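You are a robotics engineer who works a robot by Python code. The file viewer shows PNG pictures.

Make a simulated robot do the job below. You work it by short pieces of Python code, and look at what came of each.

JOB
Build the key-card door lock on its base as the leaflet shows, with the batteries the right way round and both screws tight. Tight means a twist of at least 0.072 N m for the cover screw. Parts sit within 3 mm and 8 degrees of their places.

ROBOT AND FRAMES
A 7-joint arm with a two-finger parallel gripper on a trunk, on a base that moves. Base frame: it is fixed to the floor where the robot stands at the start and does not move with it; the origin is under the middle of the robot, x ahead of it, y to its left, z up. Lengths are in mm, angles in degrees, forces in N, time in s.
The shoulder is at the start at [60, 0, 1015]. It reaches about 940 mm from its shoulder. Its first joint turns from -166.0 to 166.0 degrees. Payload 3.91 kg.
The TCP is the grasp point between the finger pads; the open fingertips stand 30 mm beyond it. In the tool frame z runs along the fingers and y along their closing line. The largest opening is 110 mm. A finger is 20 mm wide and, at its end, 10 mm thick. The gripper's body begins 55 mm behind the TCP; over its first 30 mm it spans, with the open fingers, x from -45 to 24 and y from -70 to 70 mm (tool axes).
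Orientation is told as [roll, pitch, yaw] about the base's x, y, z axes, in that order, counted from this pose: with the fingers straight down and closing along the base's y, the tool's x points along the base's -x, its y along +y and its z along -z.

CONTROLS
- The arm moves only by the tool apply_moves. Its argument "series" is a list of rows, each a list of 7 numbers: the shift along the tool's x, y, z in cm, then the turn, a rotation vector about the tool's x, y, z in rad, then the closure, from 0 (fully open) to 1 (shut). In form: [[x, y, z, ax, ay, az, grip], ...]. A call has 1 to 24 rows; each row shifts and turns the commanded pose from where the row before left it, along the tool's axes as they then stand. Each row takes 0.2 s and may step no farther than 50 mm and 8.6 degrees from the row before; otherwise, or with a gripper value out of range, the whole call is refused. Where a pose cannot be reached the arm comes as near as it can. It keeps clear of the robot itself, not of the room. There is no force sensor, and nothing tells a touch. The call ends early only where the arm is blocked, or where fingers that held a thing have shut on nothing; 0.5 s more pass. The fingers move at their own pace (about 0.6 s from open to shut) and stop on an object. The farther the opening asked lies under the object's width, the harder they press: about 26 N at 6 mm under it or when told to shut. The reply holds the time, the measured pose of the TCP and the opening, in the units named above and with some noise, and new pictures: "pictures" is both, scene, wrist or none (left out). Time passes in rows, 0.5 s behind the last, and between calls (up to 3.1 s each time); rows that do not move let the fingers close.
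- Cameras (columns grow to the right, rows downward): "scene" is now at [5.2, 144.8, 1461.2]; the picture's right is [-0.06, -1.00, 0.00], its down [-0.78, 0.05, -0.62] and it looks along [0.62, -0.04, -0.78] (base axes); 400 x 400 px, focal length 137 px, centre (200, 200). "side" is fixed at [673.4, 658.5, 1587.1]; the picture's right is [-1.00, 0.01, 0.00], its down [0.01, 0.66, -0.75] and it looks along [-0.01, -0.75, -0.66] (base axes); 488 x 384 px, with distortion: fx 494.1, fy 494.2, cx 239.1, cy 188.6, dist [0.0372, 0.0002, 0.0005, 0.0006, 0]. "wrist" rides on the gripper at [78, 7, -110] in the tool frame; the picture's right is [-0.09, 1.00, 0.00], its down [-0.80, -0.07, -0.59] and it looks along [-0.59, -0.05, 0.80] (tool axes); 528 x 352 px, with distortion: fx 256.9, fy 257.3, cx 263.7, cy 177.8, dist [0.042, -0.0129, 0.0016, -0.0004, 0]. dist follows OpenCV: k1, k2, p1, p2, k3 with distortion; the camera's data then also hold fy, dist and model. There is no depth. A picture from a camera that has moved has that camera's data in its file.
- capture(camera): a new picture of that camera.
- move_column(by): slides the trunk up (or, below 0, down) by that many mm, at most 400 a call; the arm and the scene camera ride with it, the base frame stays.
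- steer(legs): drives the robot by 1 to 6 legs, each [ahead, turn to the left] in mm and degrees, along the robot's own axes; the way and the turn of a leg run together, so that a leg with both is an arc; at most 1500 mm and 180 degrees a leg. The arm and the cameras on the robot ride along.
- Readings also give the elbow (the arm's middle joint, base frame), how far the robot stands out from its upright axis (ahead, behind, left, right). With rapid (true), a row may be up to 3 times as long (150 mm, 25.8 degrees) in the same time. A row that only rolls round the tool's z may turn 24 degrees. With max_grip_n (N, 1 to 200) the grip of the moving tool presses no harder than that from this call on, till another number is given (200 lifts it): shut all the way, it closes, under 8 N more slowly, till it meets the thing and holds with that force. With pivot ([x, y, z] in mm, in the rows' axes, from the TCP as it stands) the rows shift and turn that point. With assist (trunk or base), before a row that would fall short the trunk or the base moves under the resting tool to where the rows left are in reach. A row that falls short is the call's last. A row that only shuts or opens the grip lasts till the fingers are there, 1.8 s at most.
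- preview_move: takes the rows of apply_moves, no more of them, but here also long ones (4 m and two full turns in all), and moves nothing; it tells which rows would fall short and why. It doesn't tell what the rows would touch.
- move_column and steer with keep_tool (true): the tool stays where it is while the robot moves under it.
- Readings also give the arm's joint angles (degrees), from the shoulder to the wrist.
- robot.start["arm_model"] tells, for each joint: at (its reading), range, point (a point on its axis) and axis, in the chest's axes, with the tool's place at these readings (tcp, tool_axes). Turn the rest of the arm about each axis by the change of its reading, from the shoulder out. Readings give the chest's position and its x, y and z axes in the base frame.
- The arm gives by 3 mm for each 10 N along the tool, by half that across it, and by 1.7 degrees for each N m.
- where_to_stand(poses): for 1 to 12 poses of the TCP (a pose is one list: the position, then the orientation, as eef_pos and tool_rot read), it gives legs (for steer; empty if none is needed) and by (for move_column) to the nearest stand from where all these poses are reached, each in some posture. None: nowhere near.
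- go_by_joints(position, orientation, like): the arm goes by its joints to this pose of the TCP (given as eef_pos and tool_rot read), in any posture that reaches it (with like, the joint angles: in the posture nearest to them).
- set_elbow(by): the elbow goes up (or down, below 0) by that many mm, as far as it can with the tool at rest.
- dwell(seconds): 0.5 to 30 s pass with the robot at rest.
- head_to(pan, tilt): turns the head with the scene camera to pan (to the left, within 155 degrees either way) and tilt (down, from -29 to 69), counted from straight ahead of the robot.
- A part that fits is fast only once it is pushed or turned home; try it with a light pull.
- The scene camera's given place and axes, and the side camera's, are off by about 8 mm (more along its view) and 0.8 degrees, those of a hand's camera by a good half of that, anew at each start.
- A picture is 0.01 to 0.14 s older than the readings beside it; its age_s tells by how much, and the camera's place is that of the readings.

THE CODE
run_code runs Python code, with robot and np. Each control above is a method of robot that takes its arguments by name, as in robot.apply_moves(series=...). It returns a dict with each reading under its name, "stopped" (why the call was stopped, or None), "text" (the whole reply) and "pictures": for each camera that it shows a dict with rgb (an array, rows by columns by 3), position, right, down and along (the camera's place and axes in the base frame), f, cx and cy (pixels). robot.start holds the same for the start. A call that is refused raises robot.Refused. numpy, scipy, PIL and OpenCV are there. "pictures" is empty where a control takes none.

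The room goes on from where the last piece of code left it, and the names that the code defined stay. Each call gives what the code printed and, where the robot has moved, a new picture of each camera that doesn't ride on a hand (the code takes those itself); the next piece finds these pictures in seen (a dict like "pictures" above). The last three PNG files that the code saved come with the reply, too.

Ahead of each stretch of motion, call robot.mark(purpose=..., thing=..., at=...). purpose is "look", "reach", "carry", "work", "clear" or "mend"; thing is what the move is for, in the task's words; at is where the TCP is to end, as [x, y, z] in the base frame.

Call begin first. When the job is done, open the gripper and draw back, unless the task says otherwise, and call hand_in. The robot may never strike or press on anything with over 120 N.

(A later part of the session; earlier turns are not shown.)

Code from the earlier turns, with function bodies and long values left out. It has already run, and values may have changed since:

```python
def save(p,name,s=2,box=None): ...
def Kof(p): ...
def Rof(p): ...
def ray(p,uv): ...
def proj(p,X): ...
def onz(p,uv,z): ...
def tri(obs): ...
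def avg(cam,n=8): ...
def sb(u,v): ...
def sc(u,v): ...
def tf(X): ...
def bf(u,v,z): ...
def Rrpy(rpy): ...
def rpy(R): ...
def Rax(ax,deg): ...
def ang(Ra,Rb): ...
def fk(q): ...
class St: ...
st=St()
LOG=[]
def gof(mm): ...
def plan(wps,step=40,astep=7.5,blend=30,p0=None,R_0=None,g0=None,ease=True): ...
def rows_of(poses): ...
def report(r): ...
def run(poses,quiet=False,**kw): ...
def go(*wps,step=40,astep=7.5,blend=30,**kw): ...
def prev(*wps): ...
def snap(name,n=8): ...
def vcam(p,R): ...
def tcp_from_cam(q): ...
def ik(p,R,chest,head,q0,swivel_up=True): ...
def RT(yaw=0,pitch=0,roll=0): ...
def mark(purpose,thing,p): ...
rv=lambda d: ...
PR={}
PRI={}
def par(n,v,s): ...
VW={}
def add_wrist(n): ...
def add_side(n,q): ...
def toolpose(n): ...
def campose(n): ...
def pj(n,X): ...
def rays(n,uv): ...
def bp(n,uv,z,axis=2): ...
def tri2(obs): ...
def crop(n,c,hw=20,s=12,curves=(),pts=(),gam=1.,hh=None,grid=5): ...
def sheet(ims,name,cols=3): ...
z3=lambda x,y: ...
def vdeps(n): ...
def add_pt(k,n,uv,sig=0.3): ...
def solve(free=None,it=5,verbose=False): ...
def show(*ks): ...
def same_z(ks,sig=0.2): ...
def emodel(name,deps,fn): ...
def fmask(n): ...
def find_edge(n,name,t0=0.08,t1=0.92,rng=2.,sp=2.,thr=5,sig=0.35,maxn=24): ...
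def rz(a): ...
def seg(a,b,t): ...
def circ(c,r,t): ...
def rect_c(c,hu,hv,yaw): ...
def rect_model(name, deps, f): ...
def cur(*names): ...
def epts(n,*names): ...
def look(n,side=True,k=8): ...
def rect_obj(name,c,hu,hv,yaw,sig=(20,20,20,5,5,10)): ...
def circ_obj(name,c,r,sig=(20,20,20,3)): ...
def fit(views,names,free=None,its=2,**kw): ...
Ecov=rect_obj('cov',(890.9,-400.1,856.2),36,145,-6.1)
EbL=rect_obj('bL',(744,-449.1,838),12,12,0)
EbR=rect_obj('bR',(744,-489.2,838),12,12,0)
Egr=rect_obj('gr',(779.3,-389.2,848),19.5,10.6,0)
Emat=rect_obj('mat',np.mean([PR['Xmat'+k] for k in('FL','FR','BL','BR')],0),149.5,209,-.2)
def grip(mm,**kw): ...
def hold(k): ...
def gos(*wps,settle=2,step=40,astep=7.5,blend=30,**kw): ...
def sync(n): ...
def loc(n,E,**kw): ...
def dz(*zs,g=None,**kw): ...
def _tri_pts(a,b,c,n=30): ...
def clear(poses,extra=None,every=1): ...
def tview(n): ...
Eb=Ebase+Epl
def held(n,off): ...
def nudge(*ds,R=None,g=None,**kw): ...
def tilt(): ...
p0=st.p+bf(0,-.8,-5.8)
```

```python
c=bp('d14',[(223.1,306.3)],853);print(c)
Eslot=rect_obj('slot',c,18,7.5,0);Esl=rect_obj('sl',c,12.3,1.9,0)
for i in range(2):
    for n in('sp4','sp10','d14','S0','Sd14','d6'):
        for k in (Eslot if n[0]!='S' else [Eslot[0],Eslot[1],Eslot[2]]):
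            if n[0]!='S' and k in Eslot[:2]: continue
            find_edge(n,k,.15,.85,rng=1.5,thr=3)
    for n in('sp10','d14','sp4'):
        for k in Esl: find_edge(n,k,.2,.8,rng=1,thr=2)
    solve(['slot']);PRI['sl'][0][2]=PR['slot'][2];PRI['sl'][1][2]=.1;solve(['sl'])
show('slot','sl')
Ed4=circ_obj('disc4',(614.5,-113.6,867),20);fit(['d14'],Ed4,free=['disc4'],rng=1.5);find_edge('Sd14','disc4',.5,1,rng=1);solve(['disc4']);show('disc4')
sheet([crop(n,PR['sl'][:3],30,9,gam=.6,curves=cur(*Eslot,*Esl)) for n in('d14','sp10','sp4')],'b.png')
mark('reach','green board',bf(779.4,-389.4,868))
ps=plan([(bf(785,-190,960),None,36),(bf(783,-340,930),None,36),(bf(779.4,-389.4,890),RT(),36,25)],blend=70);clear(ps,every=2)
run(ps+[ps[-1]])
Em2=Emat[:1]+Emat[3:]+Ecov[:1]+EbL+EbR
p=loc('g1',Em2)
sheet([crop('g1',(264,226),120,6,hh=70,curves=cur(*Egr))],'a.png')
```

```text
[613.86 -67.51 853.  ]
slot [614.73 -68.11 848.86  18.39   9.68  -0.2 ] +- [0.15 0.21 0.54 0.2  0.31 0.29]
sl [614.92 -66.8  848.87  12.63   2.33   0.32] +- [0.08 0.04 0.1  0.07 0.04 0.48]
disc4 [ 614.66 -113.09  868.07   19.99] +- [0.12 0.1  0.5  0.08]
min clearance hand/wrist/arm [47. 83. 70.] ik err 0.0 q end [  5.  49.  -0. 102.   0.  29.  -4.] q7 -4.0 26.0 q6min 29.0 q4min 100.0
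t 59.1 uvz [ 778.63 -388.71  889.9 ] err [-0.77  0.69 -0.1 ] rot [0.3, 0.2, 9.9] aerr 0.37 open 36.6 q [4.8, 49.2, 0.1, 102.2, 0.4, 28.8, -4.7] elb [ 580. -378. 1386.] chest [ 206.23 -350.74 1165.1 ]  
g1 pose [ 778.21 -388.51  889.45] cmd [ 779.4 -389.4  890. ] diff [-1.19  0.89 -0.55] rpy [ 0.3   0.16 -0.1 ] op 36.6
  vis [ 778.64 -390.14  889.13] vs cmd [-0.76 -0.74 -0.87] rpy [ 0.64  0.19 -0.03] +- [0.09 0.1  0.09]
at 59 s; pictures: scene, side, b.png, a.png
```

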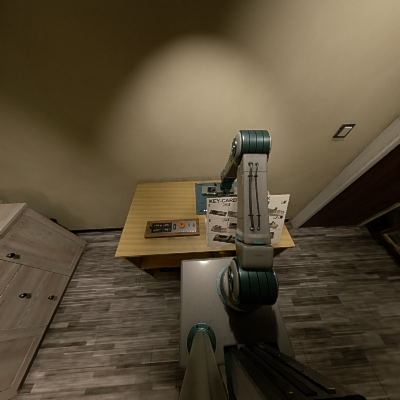

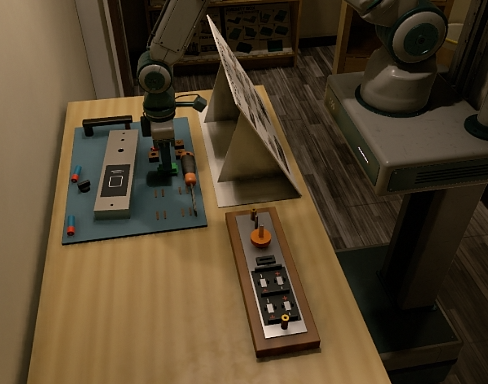

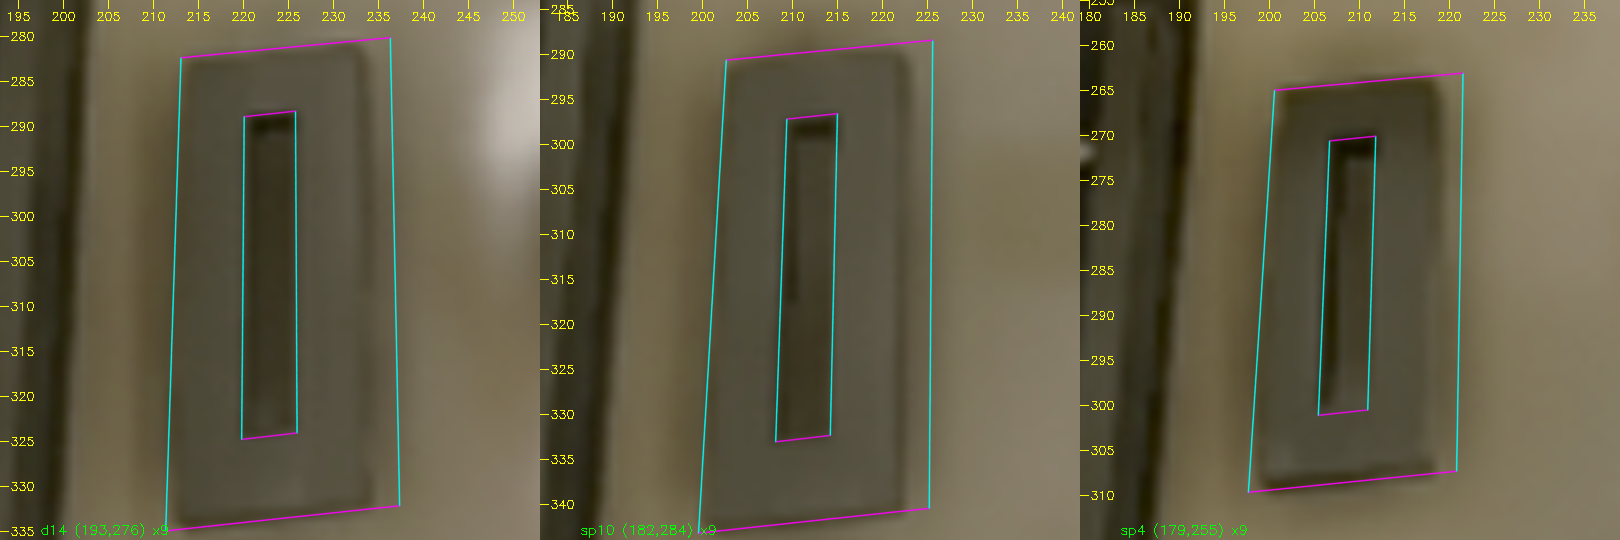

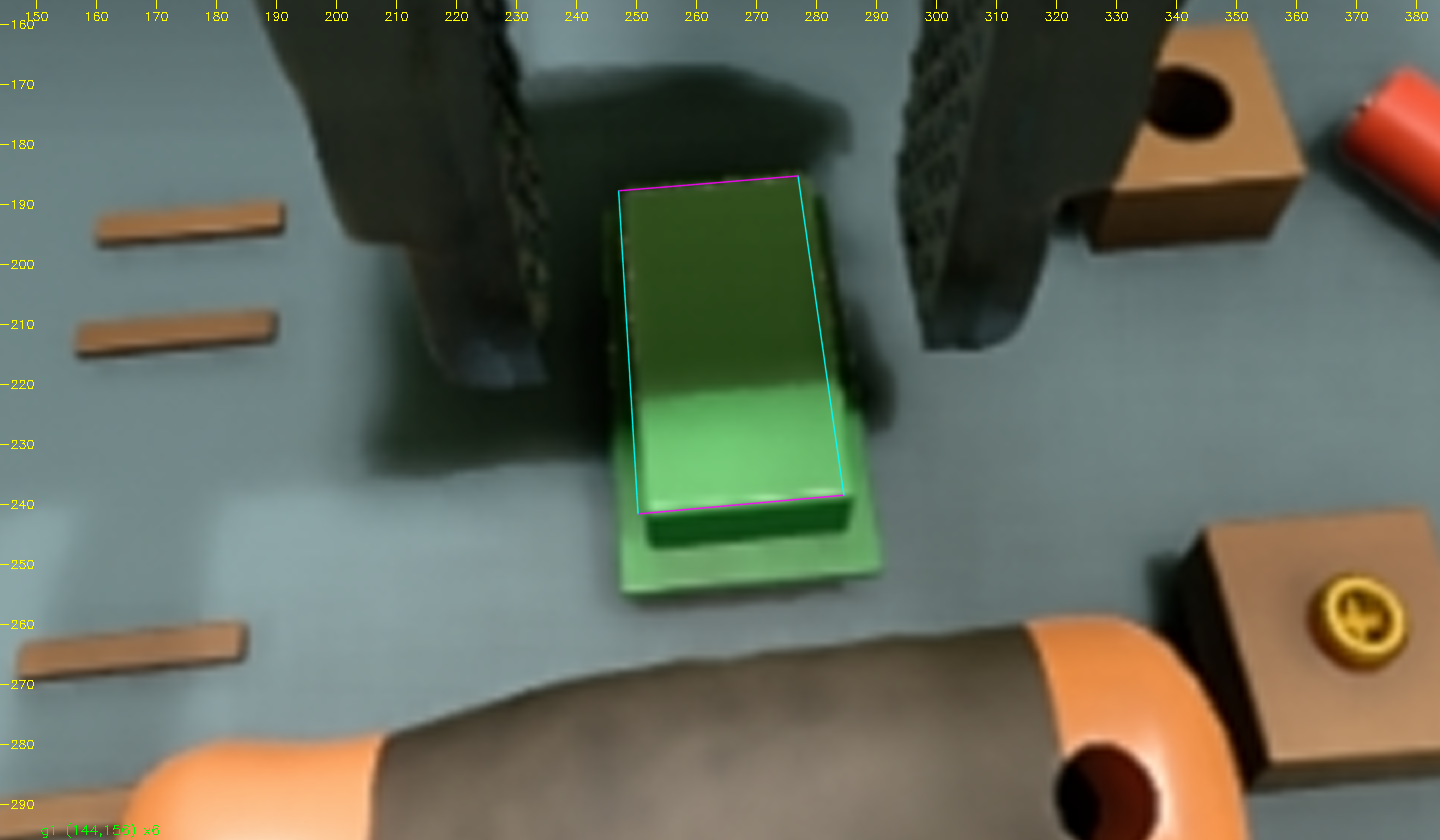

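```python
pg=bf(779.6,-389.6,868.5)
run([(bf(779.5,-389.5,880),RT(),gof(33)),(bf(779.6,-389.6,872),RT(),gof(30)),(pg,RT(),gof(30)),(pg,RT(),1.)])
p=loc('g2',Emat[:1]+Ecov[:1]+EbL+EbR+Egr)
t=tview('g2');c=PR['gr'][:3]-p
EgT=rect_obj('grT',c,19.8,10.7,0,(20,20,.1,1,1,10))
fit([t],EgT,free=['grT'],rng=2,thr=3);show('grT')
sheet([crop(t,(264,205),60,7,curves=cur(*EgT),gam=.7)],'a.png')
```

```text
t 60.6 uvz [ 779.88 -388.53  870.1 ] err [0.28 1.07 1.6 ] rot [0.2, 0.3, 9.9] aerr 0.37 open 21.2 q [4.7, 51.9, 0.0, 101.3, 0.4, 27.1, -4.6] elb [ 587. -375. 1369.] chest [ 206.15 -350.62 1165.2 ]  
g2 pose [ 779.33 -388.25  869.55] cmd [ 779.6 -389.6  868.5] diff [-0.27  1.35  1.05] rpy [ 0.25  0.21 -0.09] op 21.2
  vis [ 779.68 -390.71  868.24] vs cmd [ 0.08 -1.11 -0.26] rpy [ 0.54  0.28 -0.23] +- [0.08 0.08 0.15]
grT [ -0.41   1.74 -21.82  20.05  11.82   1.69] +- [0.08 0.17 0.1  0.05 0.12 0.43]
at 61 s; pictures: scene, side, a.png
```

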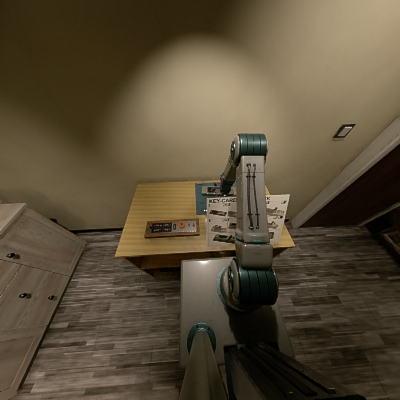

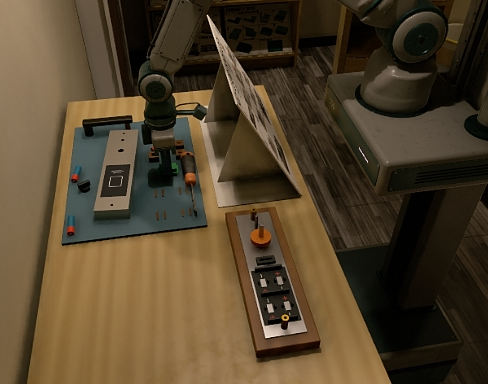

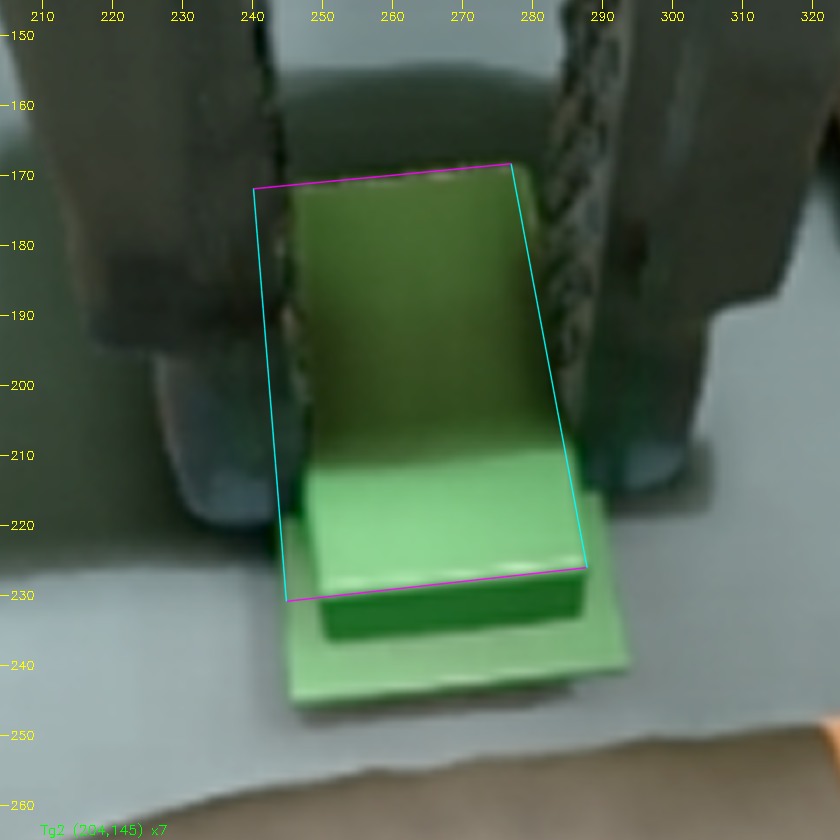

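```python
mark('carry','green board',bf(614.7,-67.3,885))
ps=plan([(bf(779.6,-389.6,905),None,0,25),(bf(783,-330,935),None,0),(bf(775,-170,940),None,0),(bf(640,-68,930),None,0),(bf(615.4,-67.3,901),RT(),0,15)],blend=60)
clear(ps,every=2)
run(ps+[ps[-1]]*2)
p=loc('g3',Eb)
t=tview('g3')
sheet([crop('g3',(274,215),60,7,curves=cur(*Eslot,*Esl),gam=.7),crop('Sg3',(264,248),21,20,gam=.6)],'a.png')
```

```text
min clearance hand/wrist/arm [44. 88. 66.] ik err 0.0 q end [-39.  43.  -0. 116.   0.  21.  39.] q7 -4.0 39.0 q6min 21.0 q4min 100.0
t 64.1 uvz [614.03 -67.96 900.6 ] err [-1.37 -0.66 -0.4 ] rot [0.2, 0.2, 9.9] aerr 0.30 open 21.2 q [-40.5, 42.8, -2.1, 116.1, 4.8, 21.3, 34.9] elb [ 484. -163. 1419.] chest [ 206.16 -350.53 1165.1 ]  
g3 pose [614.32 -67.54 900.65] cmd [615.4 -67.3 901. ] diff [-1.08 -0.24 -0.35] rpy [ 0.18  0.17 -0.12] op 21.2
  vis [614.11 -67.15 900.61] vs cmd [-1.29  0.15 -0.39] rpy [ 0.1   0.22 -0.16] +- [0.07 0.18 0.04]
at 64 s; pictures: scene, side, a.png
```

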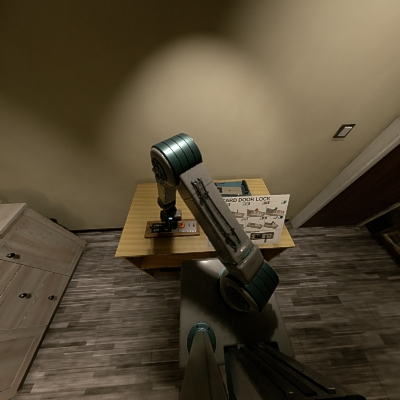

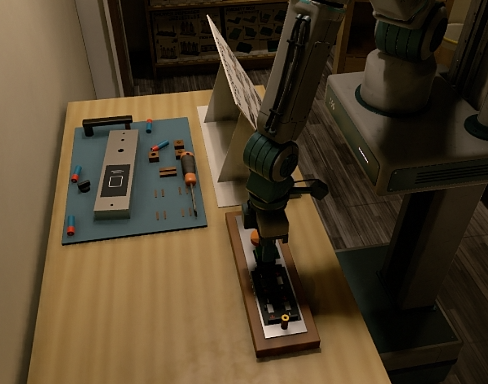

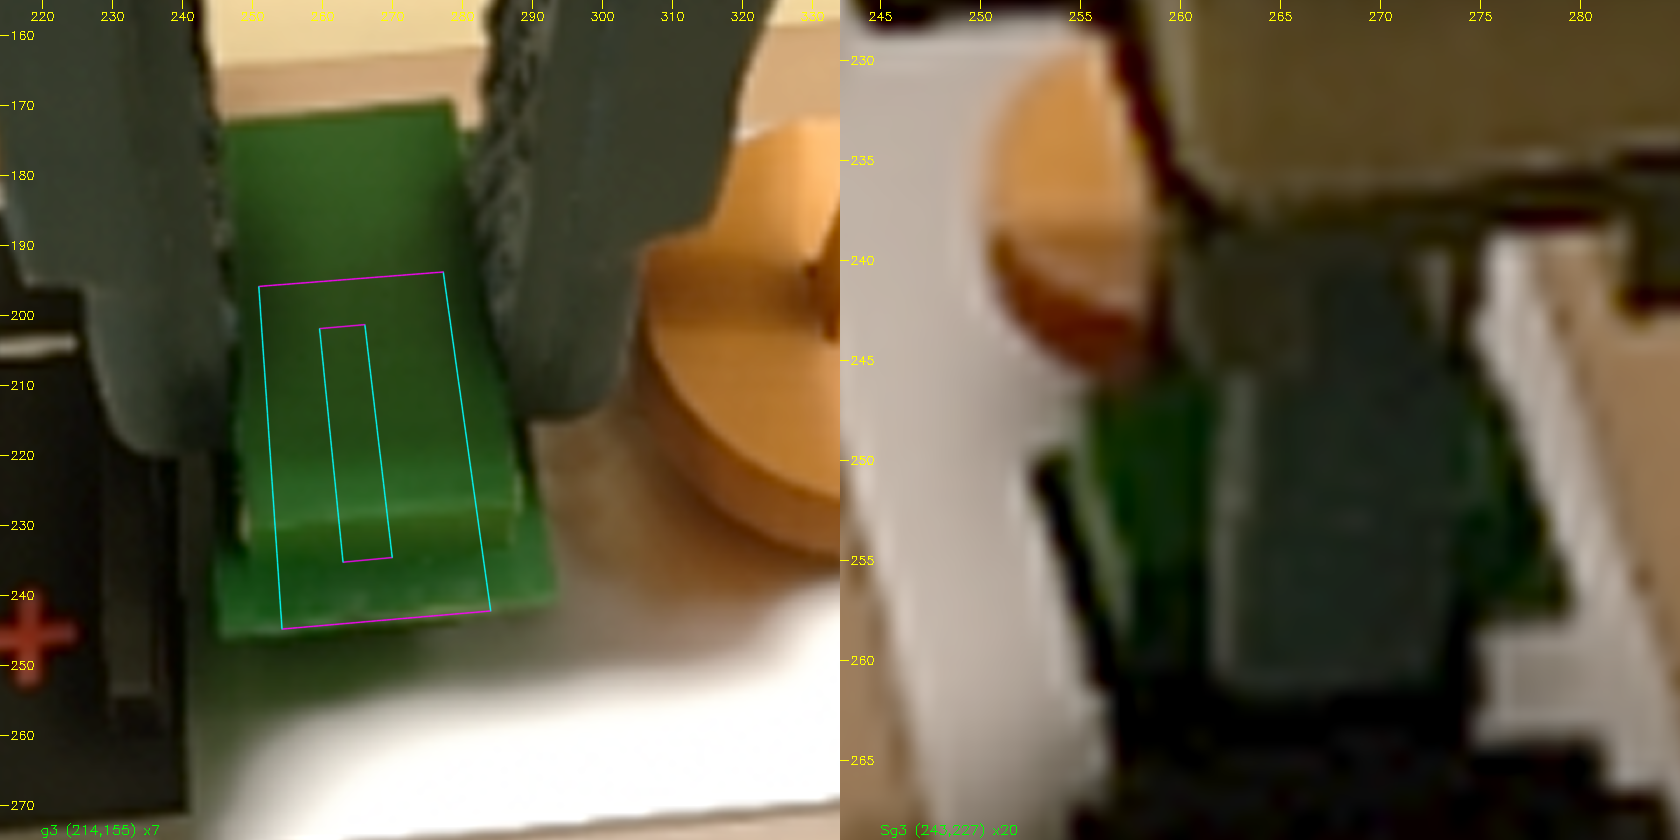

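```python
print(tri2({'d14':(223.0,306.4),'S0':(265.3,258.6)}))
PRI['sl'][1][2]=5;PR['sl'][:3]=[614.3,-67.2,851.5]
for i in range(2):
    for n in('sp10','d14','sp4','sp5','sp6','sp7','sp8'):
        for k in Esl: find_edge(n,k,.2,.8,rng=1,thr=2)
    solve(['sl'])
show('sl')
fit([t],[EgT[0],EgT[2]],free=['grT'],rng=1.5,thr=3);show('grT')
print(bp(t,[(245.4,246),(293.6,241.5)],-33.4),bp('Tg2',[(245.6,245.2),(294,240.6)],-31.8))
sheet([crop(n,PR['sl'][:3],30,9,gam=.6,curves=cur(*Esl)) for n in('d14','sp5','sp8')]+[crop('S0',PR['sl'][:3],15,18,gam=.6,curves=cur(*Esl))],'b.png')
```

```text
(array([614.04, -67.34, 852.06]), array([ 0.05, -0.13,  0.38,  0.09]))
sl [614.33 -67.51 852.71  12.36   2.3    0.06] +- [0.12 0.07 0.32 0.05 0.03 0.33]
grT [ -0.65   1.68 -21.82  19.99  11.82   1.51] +- [0.07 0.16 0.1  0.05 0.12 0.39]
[[-24.84  13.55 -33.4 ]
 [-24.66 -14.18 -33.4 ]] [[-25.    13.35 -31.8 ]
 [-24.77 -14.25 -31.8 ]]
at 64 s; pictures: b.png
```

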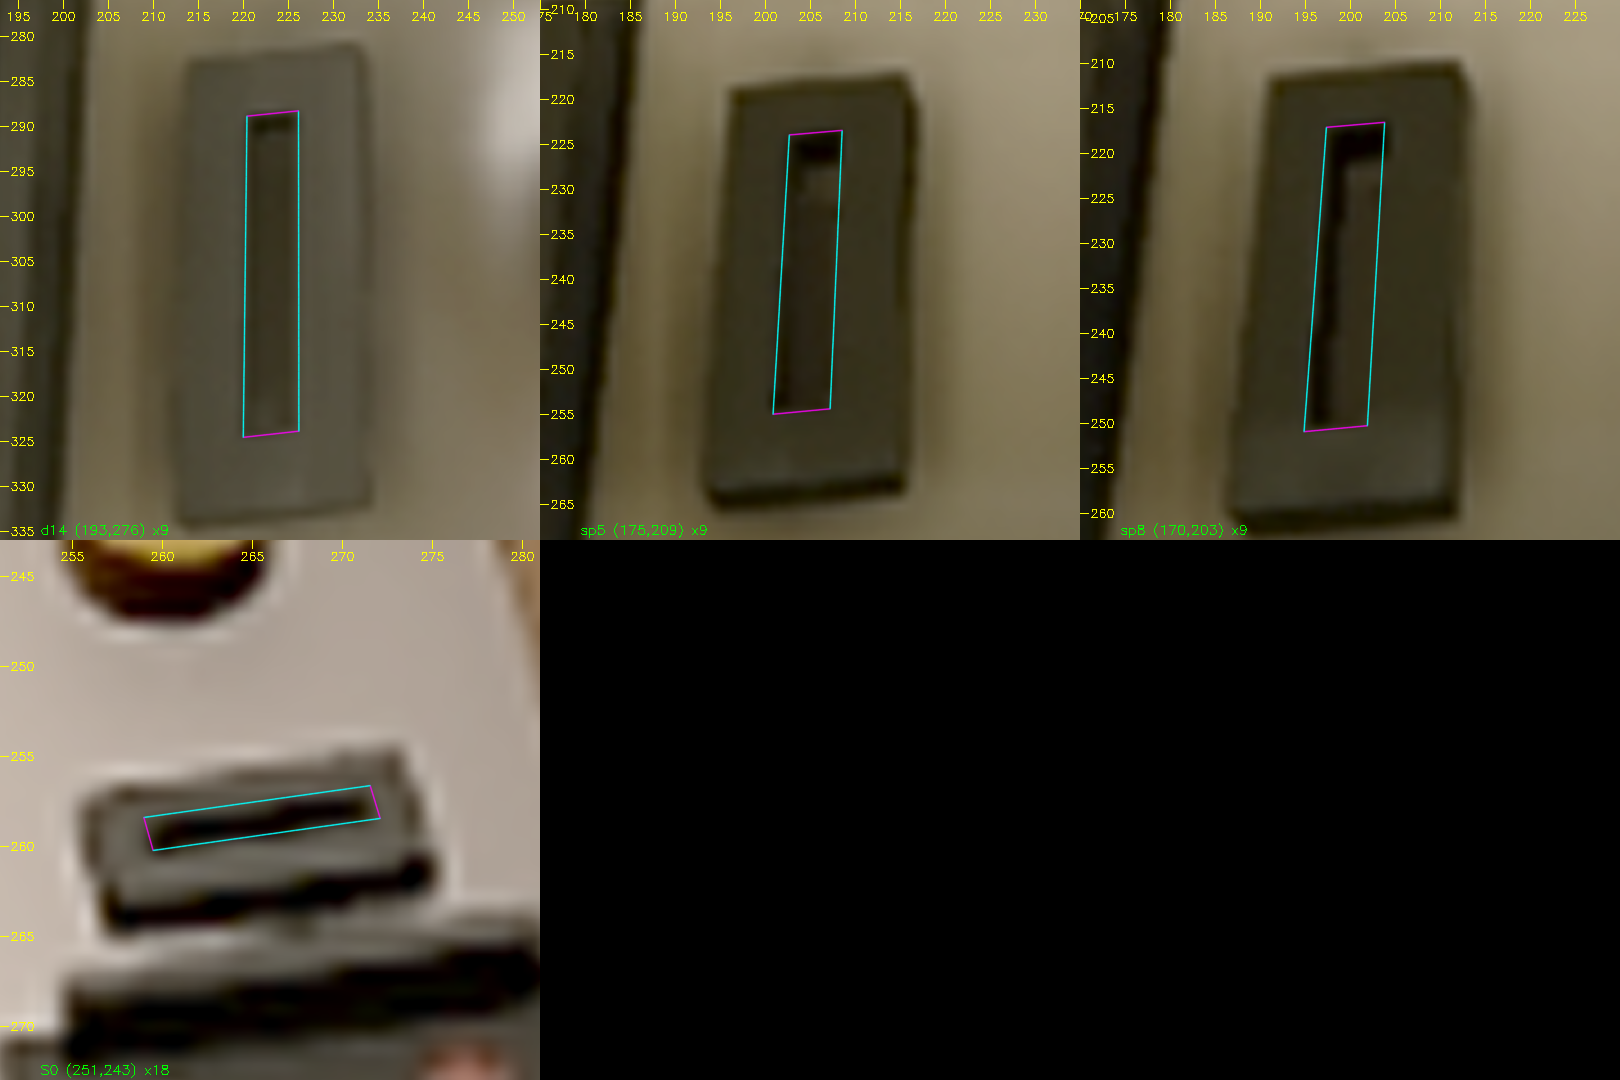

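```python
nudge((.9,-.15,-4),(0,0,-2.3),(0,0,0))
p=loc('g4',Eb,side=False);e=held('g4',(-.7,-.2,-39.5))-PR['sl'][:3];print(e);tilt()
```

```text
t 65.1 uvz [616.25 -66.32 894.5 ] err [-0.05  1.13 -0.2 ] rot [0.3, 0.2, 9.9] aerr 0.37 open 21.2 q [-40.2, 43.6, -2.0, 115.7, 4.8, 20.6, 34.7] elb [ 488. -164. 1414.] chest [ 206.08 -350.41 1165.1 ]  
g4 pose [616.38 -66.98 894.63] cmd [616.3  -67.45 894.7 ] diff [ 0.08  0.47 -0.07] rpy [ 0.31  0.14 -0.08] op 21.2
  vis [616.   -66.87 894.77] vs cmd [-0.3   0.58  0.07] rpy [ 0.16  0.32 -0.3 ] +- [0.06 0.18 0.05]
[0.75 0.56 2.57]
  tilt [1. 3.]
at 65 s; pictures: scene, side
```

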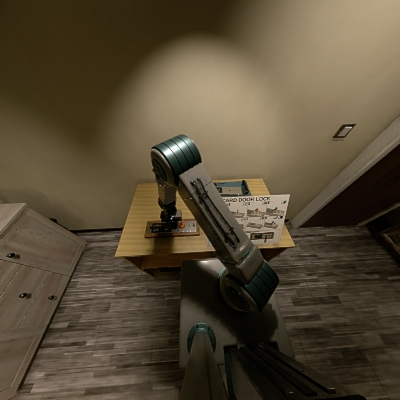

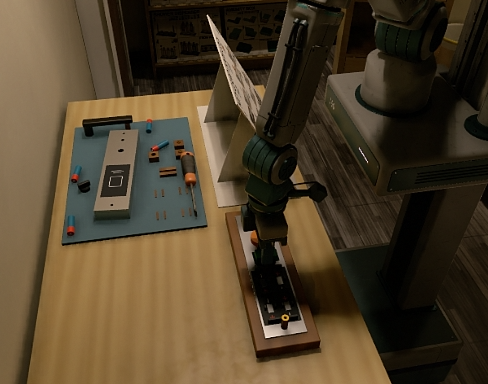

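```python
mark('work','green board',bf(615.1,-67.3,886))
nudge((-.65,-.5,-1),(0,0,-2),(0,0,-2.5),(0,0,-3))
p=loc('g5',Eb,side=False);e=held('g5',(-.7,-.2,-39.5))-PR['sl'][:3];print(e);tilt()
sheet([crop('g5',(274,215),60,7,gam=.7)],'a.png')
```

```text
t 66.2 uvz [614.51 -66.93 891.4 ] err [-1.14  1.02  5.2 ] rot [0.4, 0.1, 9.9] aerr 0.42 open 21.2 q [-40.1, 44.2, -1.8, 115.7, 4.9, 20.0, 34.6] elb [ 490. -163. 1410.] chest [ 205.52 -350.72 1165.2 ]  
g5 pose [615.   -67.14 890.78] cmd [615.65 -67.95 886.2 ] diff [-0.65  0.81  4.58] rpy [ 0.4   0.05 -0.15] op 21.2
  vis [614.97 -67.02 890.35] vs cmd [-0.68  0.93  4.15] rpy [ 0.29  0.21 -0.34] +- [0.05 0.18 0.05]
[-0.21  0.5  -1.86]
  tilt [-5. -0.]
at 66 s; pictures: scene, side, a.png
```

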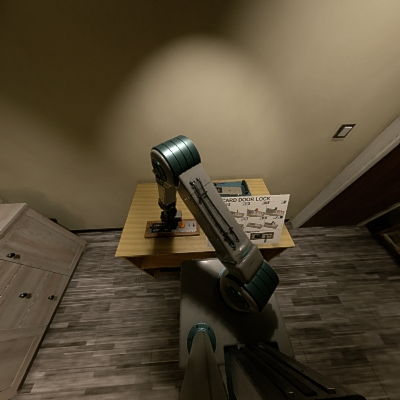

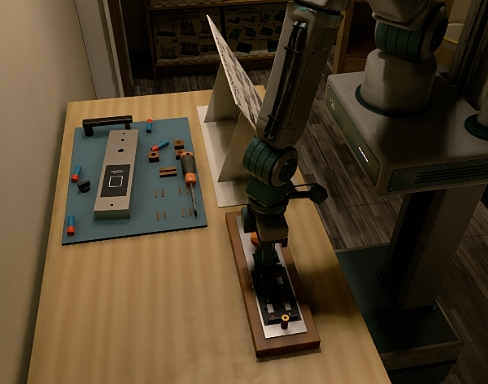

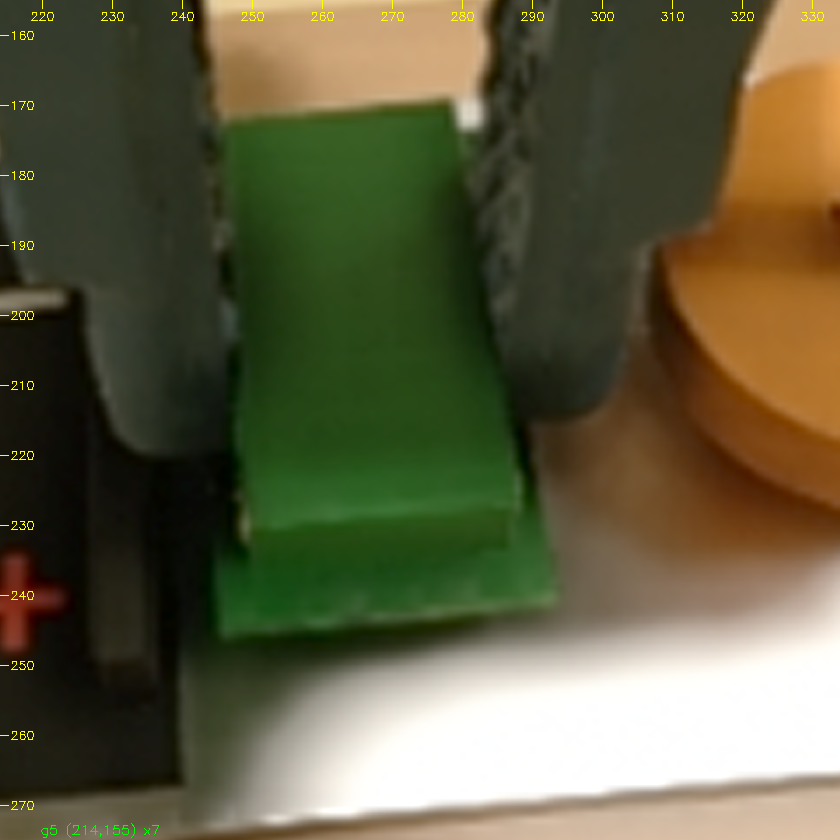

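```python
sheet([crop('g3',(233,254),15,16,gam=.4),crop('sp4',(180,320),15,16,gam=.4),crop('S0',(278,266),10,24,gam=.4),crop('sp8',pj('sp8',(585,-46,858))[0],15,16,gam=.4),crop('sp4',(187,257),15,16,gam=.4),crop('g5',(233,250),15,16,gam=.4)],'a.png')
```

```text
at 66 s; pictures: a.png
```

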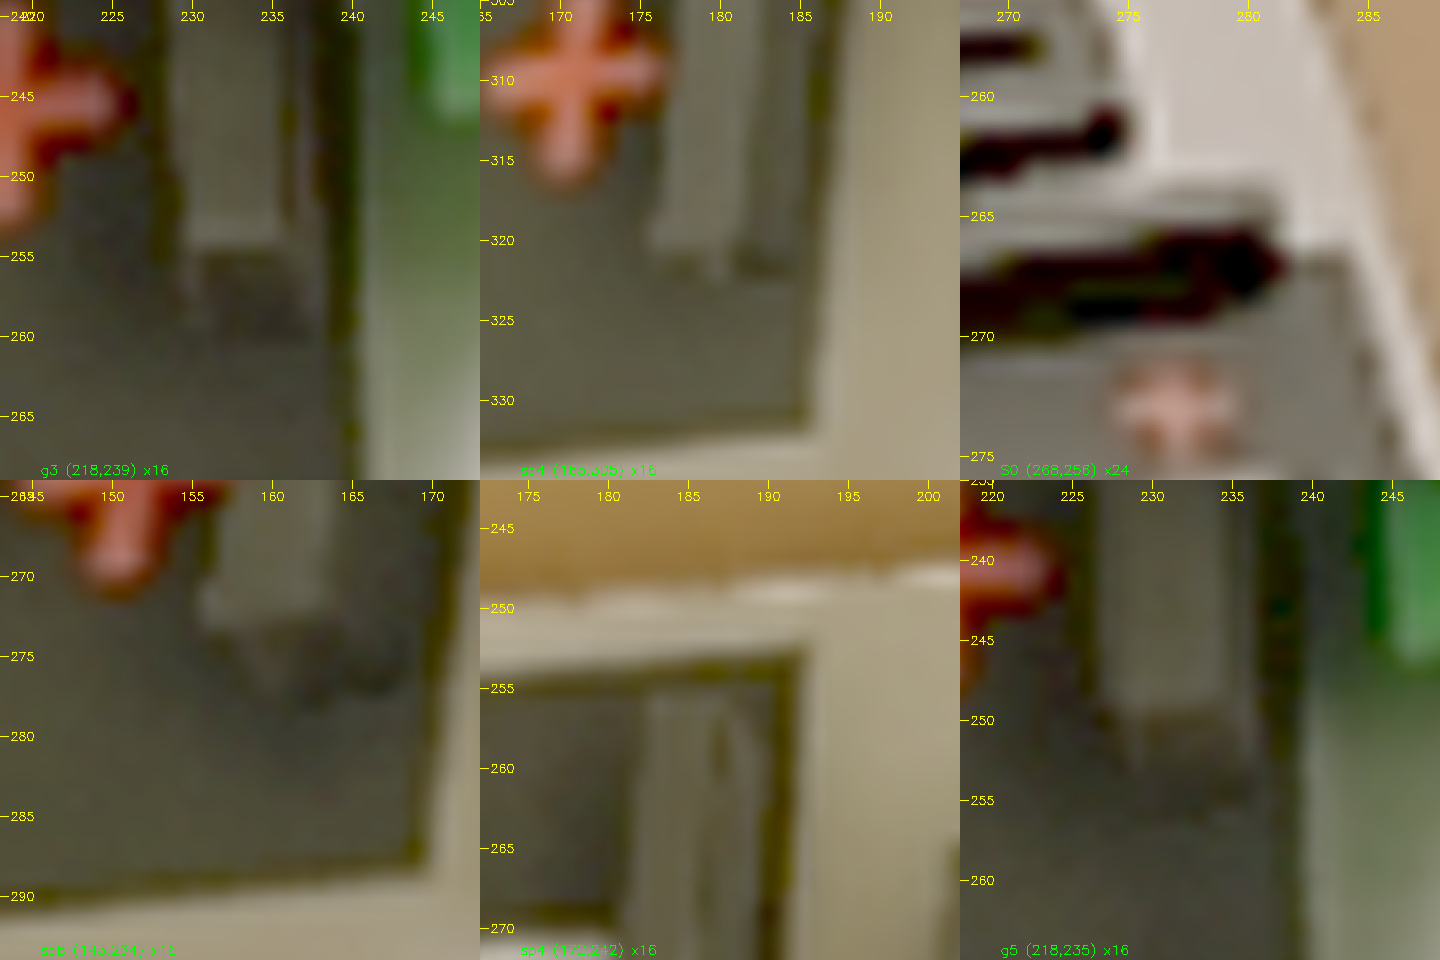

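```python
print(tri2({'g3':(232.5,254.4),'sp4':(178.6,320.7),'S0':(281.2,264.6),'sp8':(159.6,272.7),'g5':(230.6,249.3)}))
print(bp('g5',[(226.6,249.5),(234.7,249)],858))
print('plus',tri2({'g3':(218,245.8),'sp4':(170.7,309.6),'S0':(276.8,272.9)}))
print('rails');sheet([crop('Sg3',(168,172),14,30,gam=.6),crop('Sg3',(168,172),14,30,gam=.6,curves=[rect_c((779.4,-389.4,834),22,12,0),rect_c((779.4,-389.4,825.8),22,12,0)])],'a.png')
```

```text
(array([589.32, -44.93, 855.33]), array([ 0.  , -0.14, -0.24, -0.65, -0.01,  0.19, -0.51,  0.04,  0.69,  0.53]))
[[588.79 -42.59 858.  ]
 [588.63 -47.12 858.  ]]
plus (array([599.22, -34.71, 845.58]), array([ 0.13, -0.06, -0.1 , -0.05,  0.29,  0.16]))
rails
at 66 s; pictures: a.png
```

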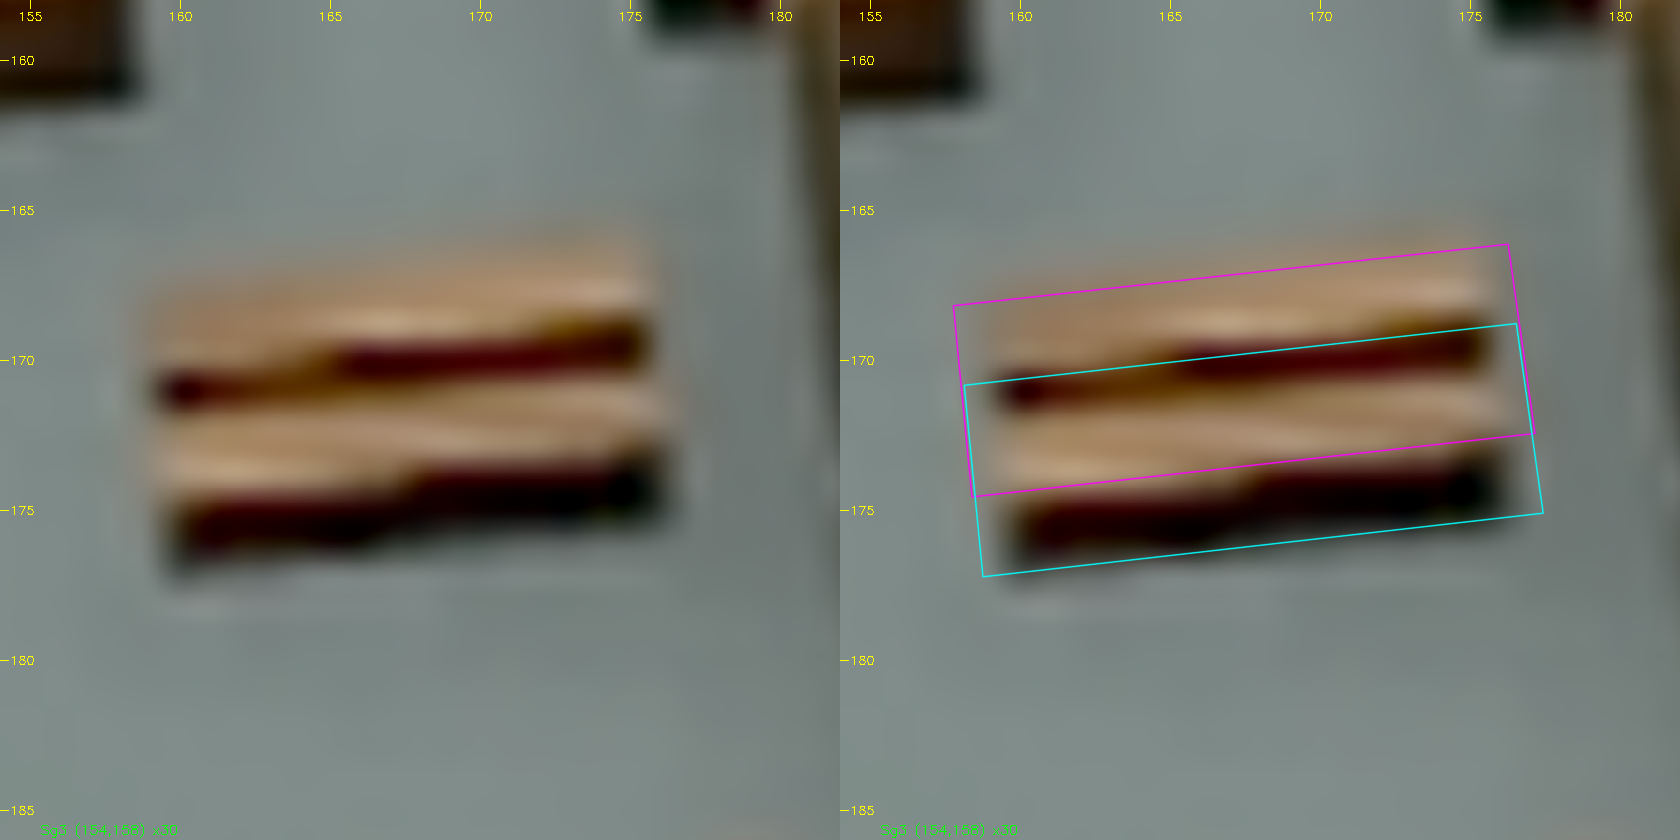

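```python
nudge((0,0,-2),(0,0,-2),(0,0,-1.5),(0,0,0))
p=loc('g6',Eb,side=False);e=held('g6',(-.7,-.2,-35))-PR['sl'][:3];print(e);tilt()
sheet([crop('g6',(274,215),60,7,gam=.7),crop('g5',(274,215),60,7,gam=.7)],'a.png')
```

```text
t 67.1 uvz [614.54 -67.95 889.1 ] err [-1.11  0.    8.4 ] rot [0.9, 0.2, 9.9] aerr 0.93 open 21.2 q [-39.6, 44.4, -1.3, 115.8, 5.1, 19.5, 34.2] elb [ 492. -164. 1408.] chest [ 205.08 -350.33 1164.7 ]  
g6 pose [614.75 -67.73 889.15] cmd [615.65 -67.95 880.7 ] diff [-0.9   0.22  8.45] rpy [ 0.94  0.1  -0.17] op 21.2
  vis [614.85 -67.36 889.6 ] vs cmd [-0.8   0.59  8.9 ] rpy [ 0.78  0.18 -0.2 ] +- [0.06 0.18 0.05]
[-0.29  0.44  1.89]
  tilt [-12.  -6.]
at 67 s; pictures: scene, side, a.png
```

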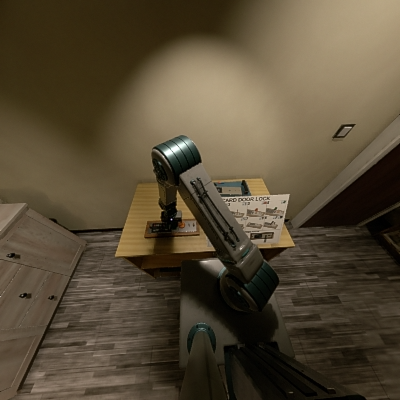

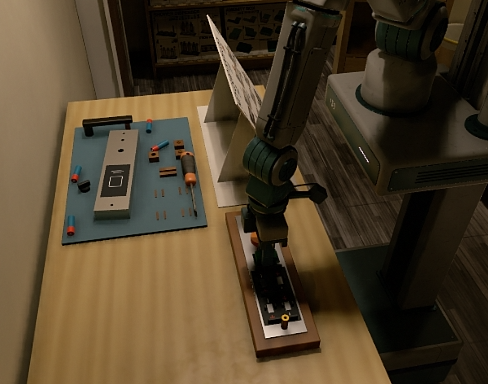

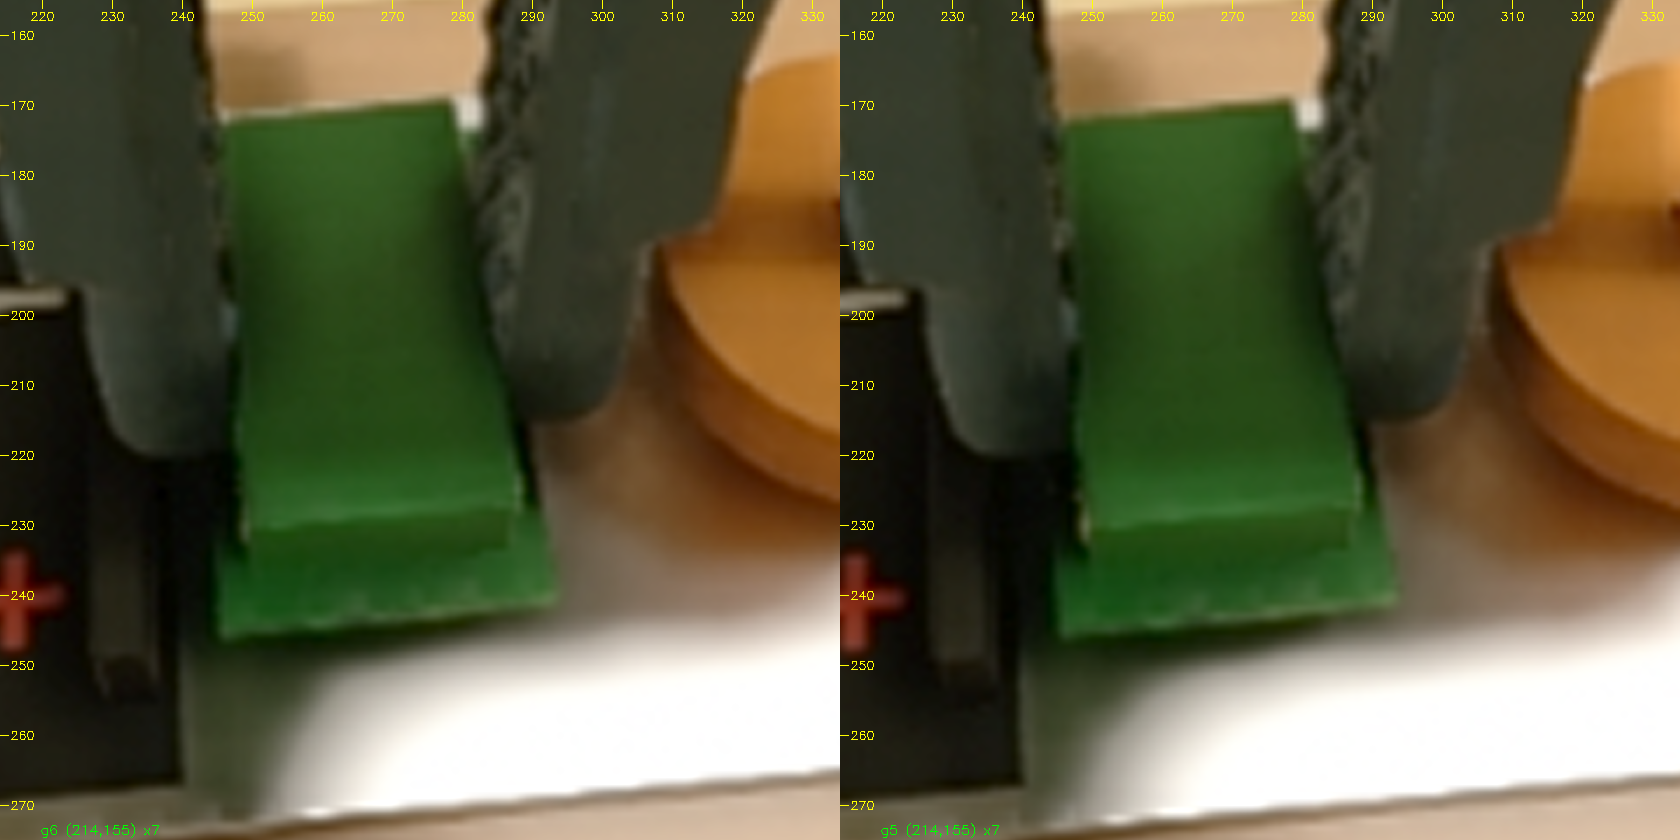

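```python
nudge((0,0,7),(0,0,3.5),(0,0,2),(0,0,0))
p=loc('g7',Eb,side=False);e=held('g7',(-.7,-.2,-35))-PR['sl'][:3];print(e);tilt()
sheet([crop('g6',(274,215),60,7,gam=.7),crop('g7',(274,215),60,7,gam=.7)],'a.png')
```

```text
t 68.2 uvz [613.89 -67.02 893.8 ] err [-1.76  0.93  0.6 ] rot [0.2, 0.1, 9.8] aerr 0.30 open 21.2 q [-40.6, 43.8, -2.2, 115.8, 4.8, 20.5, 34.8] elb [ 486. -160. 1411.] chest [ 207.44 -349.63 1164.8 ]  
g7 pose [614.36 -66.87 893.24] cmd [615.65 -67.95 893.2 ] diff [-1.29  1.08  0.04] rpy [ 0.15 -0.02 -0.19] op 21.2
  vis [614.63 -66.82 893.39] vs cmd [-1.02  1.13  0.19] rpy [-0.03  0.15 -0.23] +- [0.06 0.18 0.05]
[-0.49  0.47  5.68]
  tilt [-0.  4.]
at 68 s; pictures: scene, side, a.png
```

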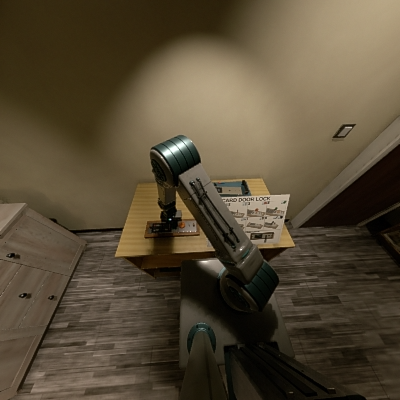

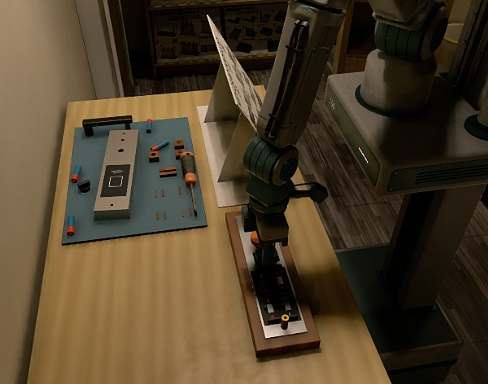

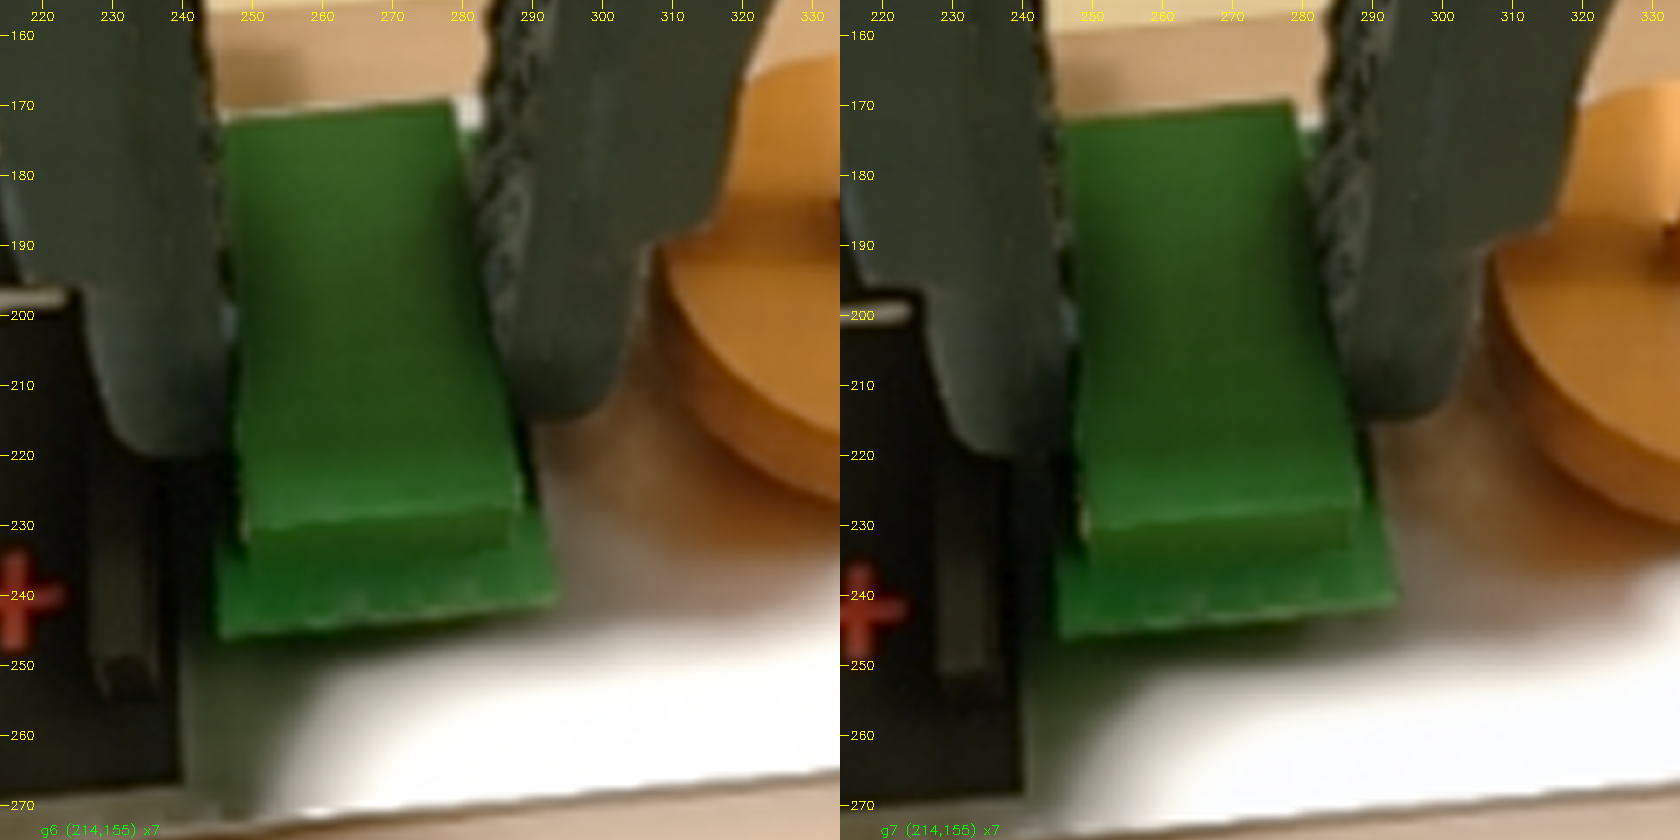

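```python
for n in('g2','g3'):
    print(n,[(y,int(VW[n]['img'][y,267:272,1].mean())) for y in range(225,249)])
print(bp('Tg2',[(269,228.3),(269,235.0)],-20.5,0),bp('Tg2',[(269,242.8),(269,244.2)],-24.5,0))
# wall top from the hand camera only, many views
Ew=rect_obj('wall1',(614.5,-45,857),25.5,2.2,0,(5,5,5,2,1,.2))
vs=['sp4','sp5','sp6','sp7','sp8','sp9','sp10','d14','g3','g4','g5','g7']
for i in range(3):
    for n in vs:
        find_edge(n,Ew[3],.72,.95,rng=1.5,thr=1,sp=1);find_edge(n,Ew[0],.25,.75,rng=1.2,thr=1,sp=1)
    PRI['wall1'][1][3:5]=.01;solve(['wall1'])
show('wall1')
sheet([crop(n,(595,-45,857),24,10,gam=.4,curves=cur(*Ew)) for n in('sp4','sp8','sp10','d14','g3','g5')],'a.png')
```

```text
g2 [(225, 189), (226, 192), (227, 207), (228, 149), (229, 87), (230, 70), (231, 69), (232, 70), (233, 70), (234, 69), (235, 92), (236, 144), (237, 153), (238, 155), (239, 159), (240, 164), (241, 169), (242, 178), (243, 100), (244, 51), (245, 49), (246, 57), (247, 86), (248, 118)]
g3 [(225, 66), (226, 69), (227, 77), (228, 80), (229, 66), (230, 56), (231, 51), (232, 48), (233, 45), (234, 43), (235, 42), (236, 41), (237, 42), (238, 45), (239, 48), (240, 51), (241, 52), (242, 55), (243, 63), (244, 38), (245, 19), (246, 21), (247, 24), (248, 27)]
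[[-20.5   -0.25 -21.86]
 [-20.5   -0.37 -31.02]] [[-24.5    0.02 -32.57]
 [-24.5   -0.01 -34.72]]
wall1 [615.07 -44.7  854.42  25.5    2.2    0.08] +- [0.07 0.07 0.17 0.01 0.01 0.17]
at 68 s; pictures: a.png
```

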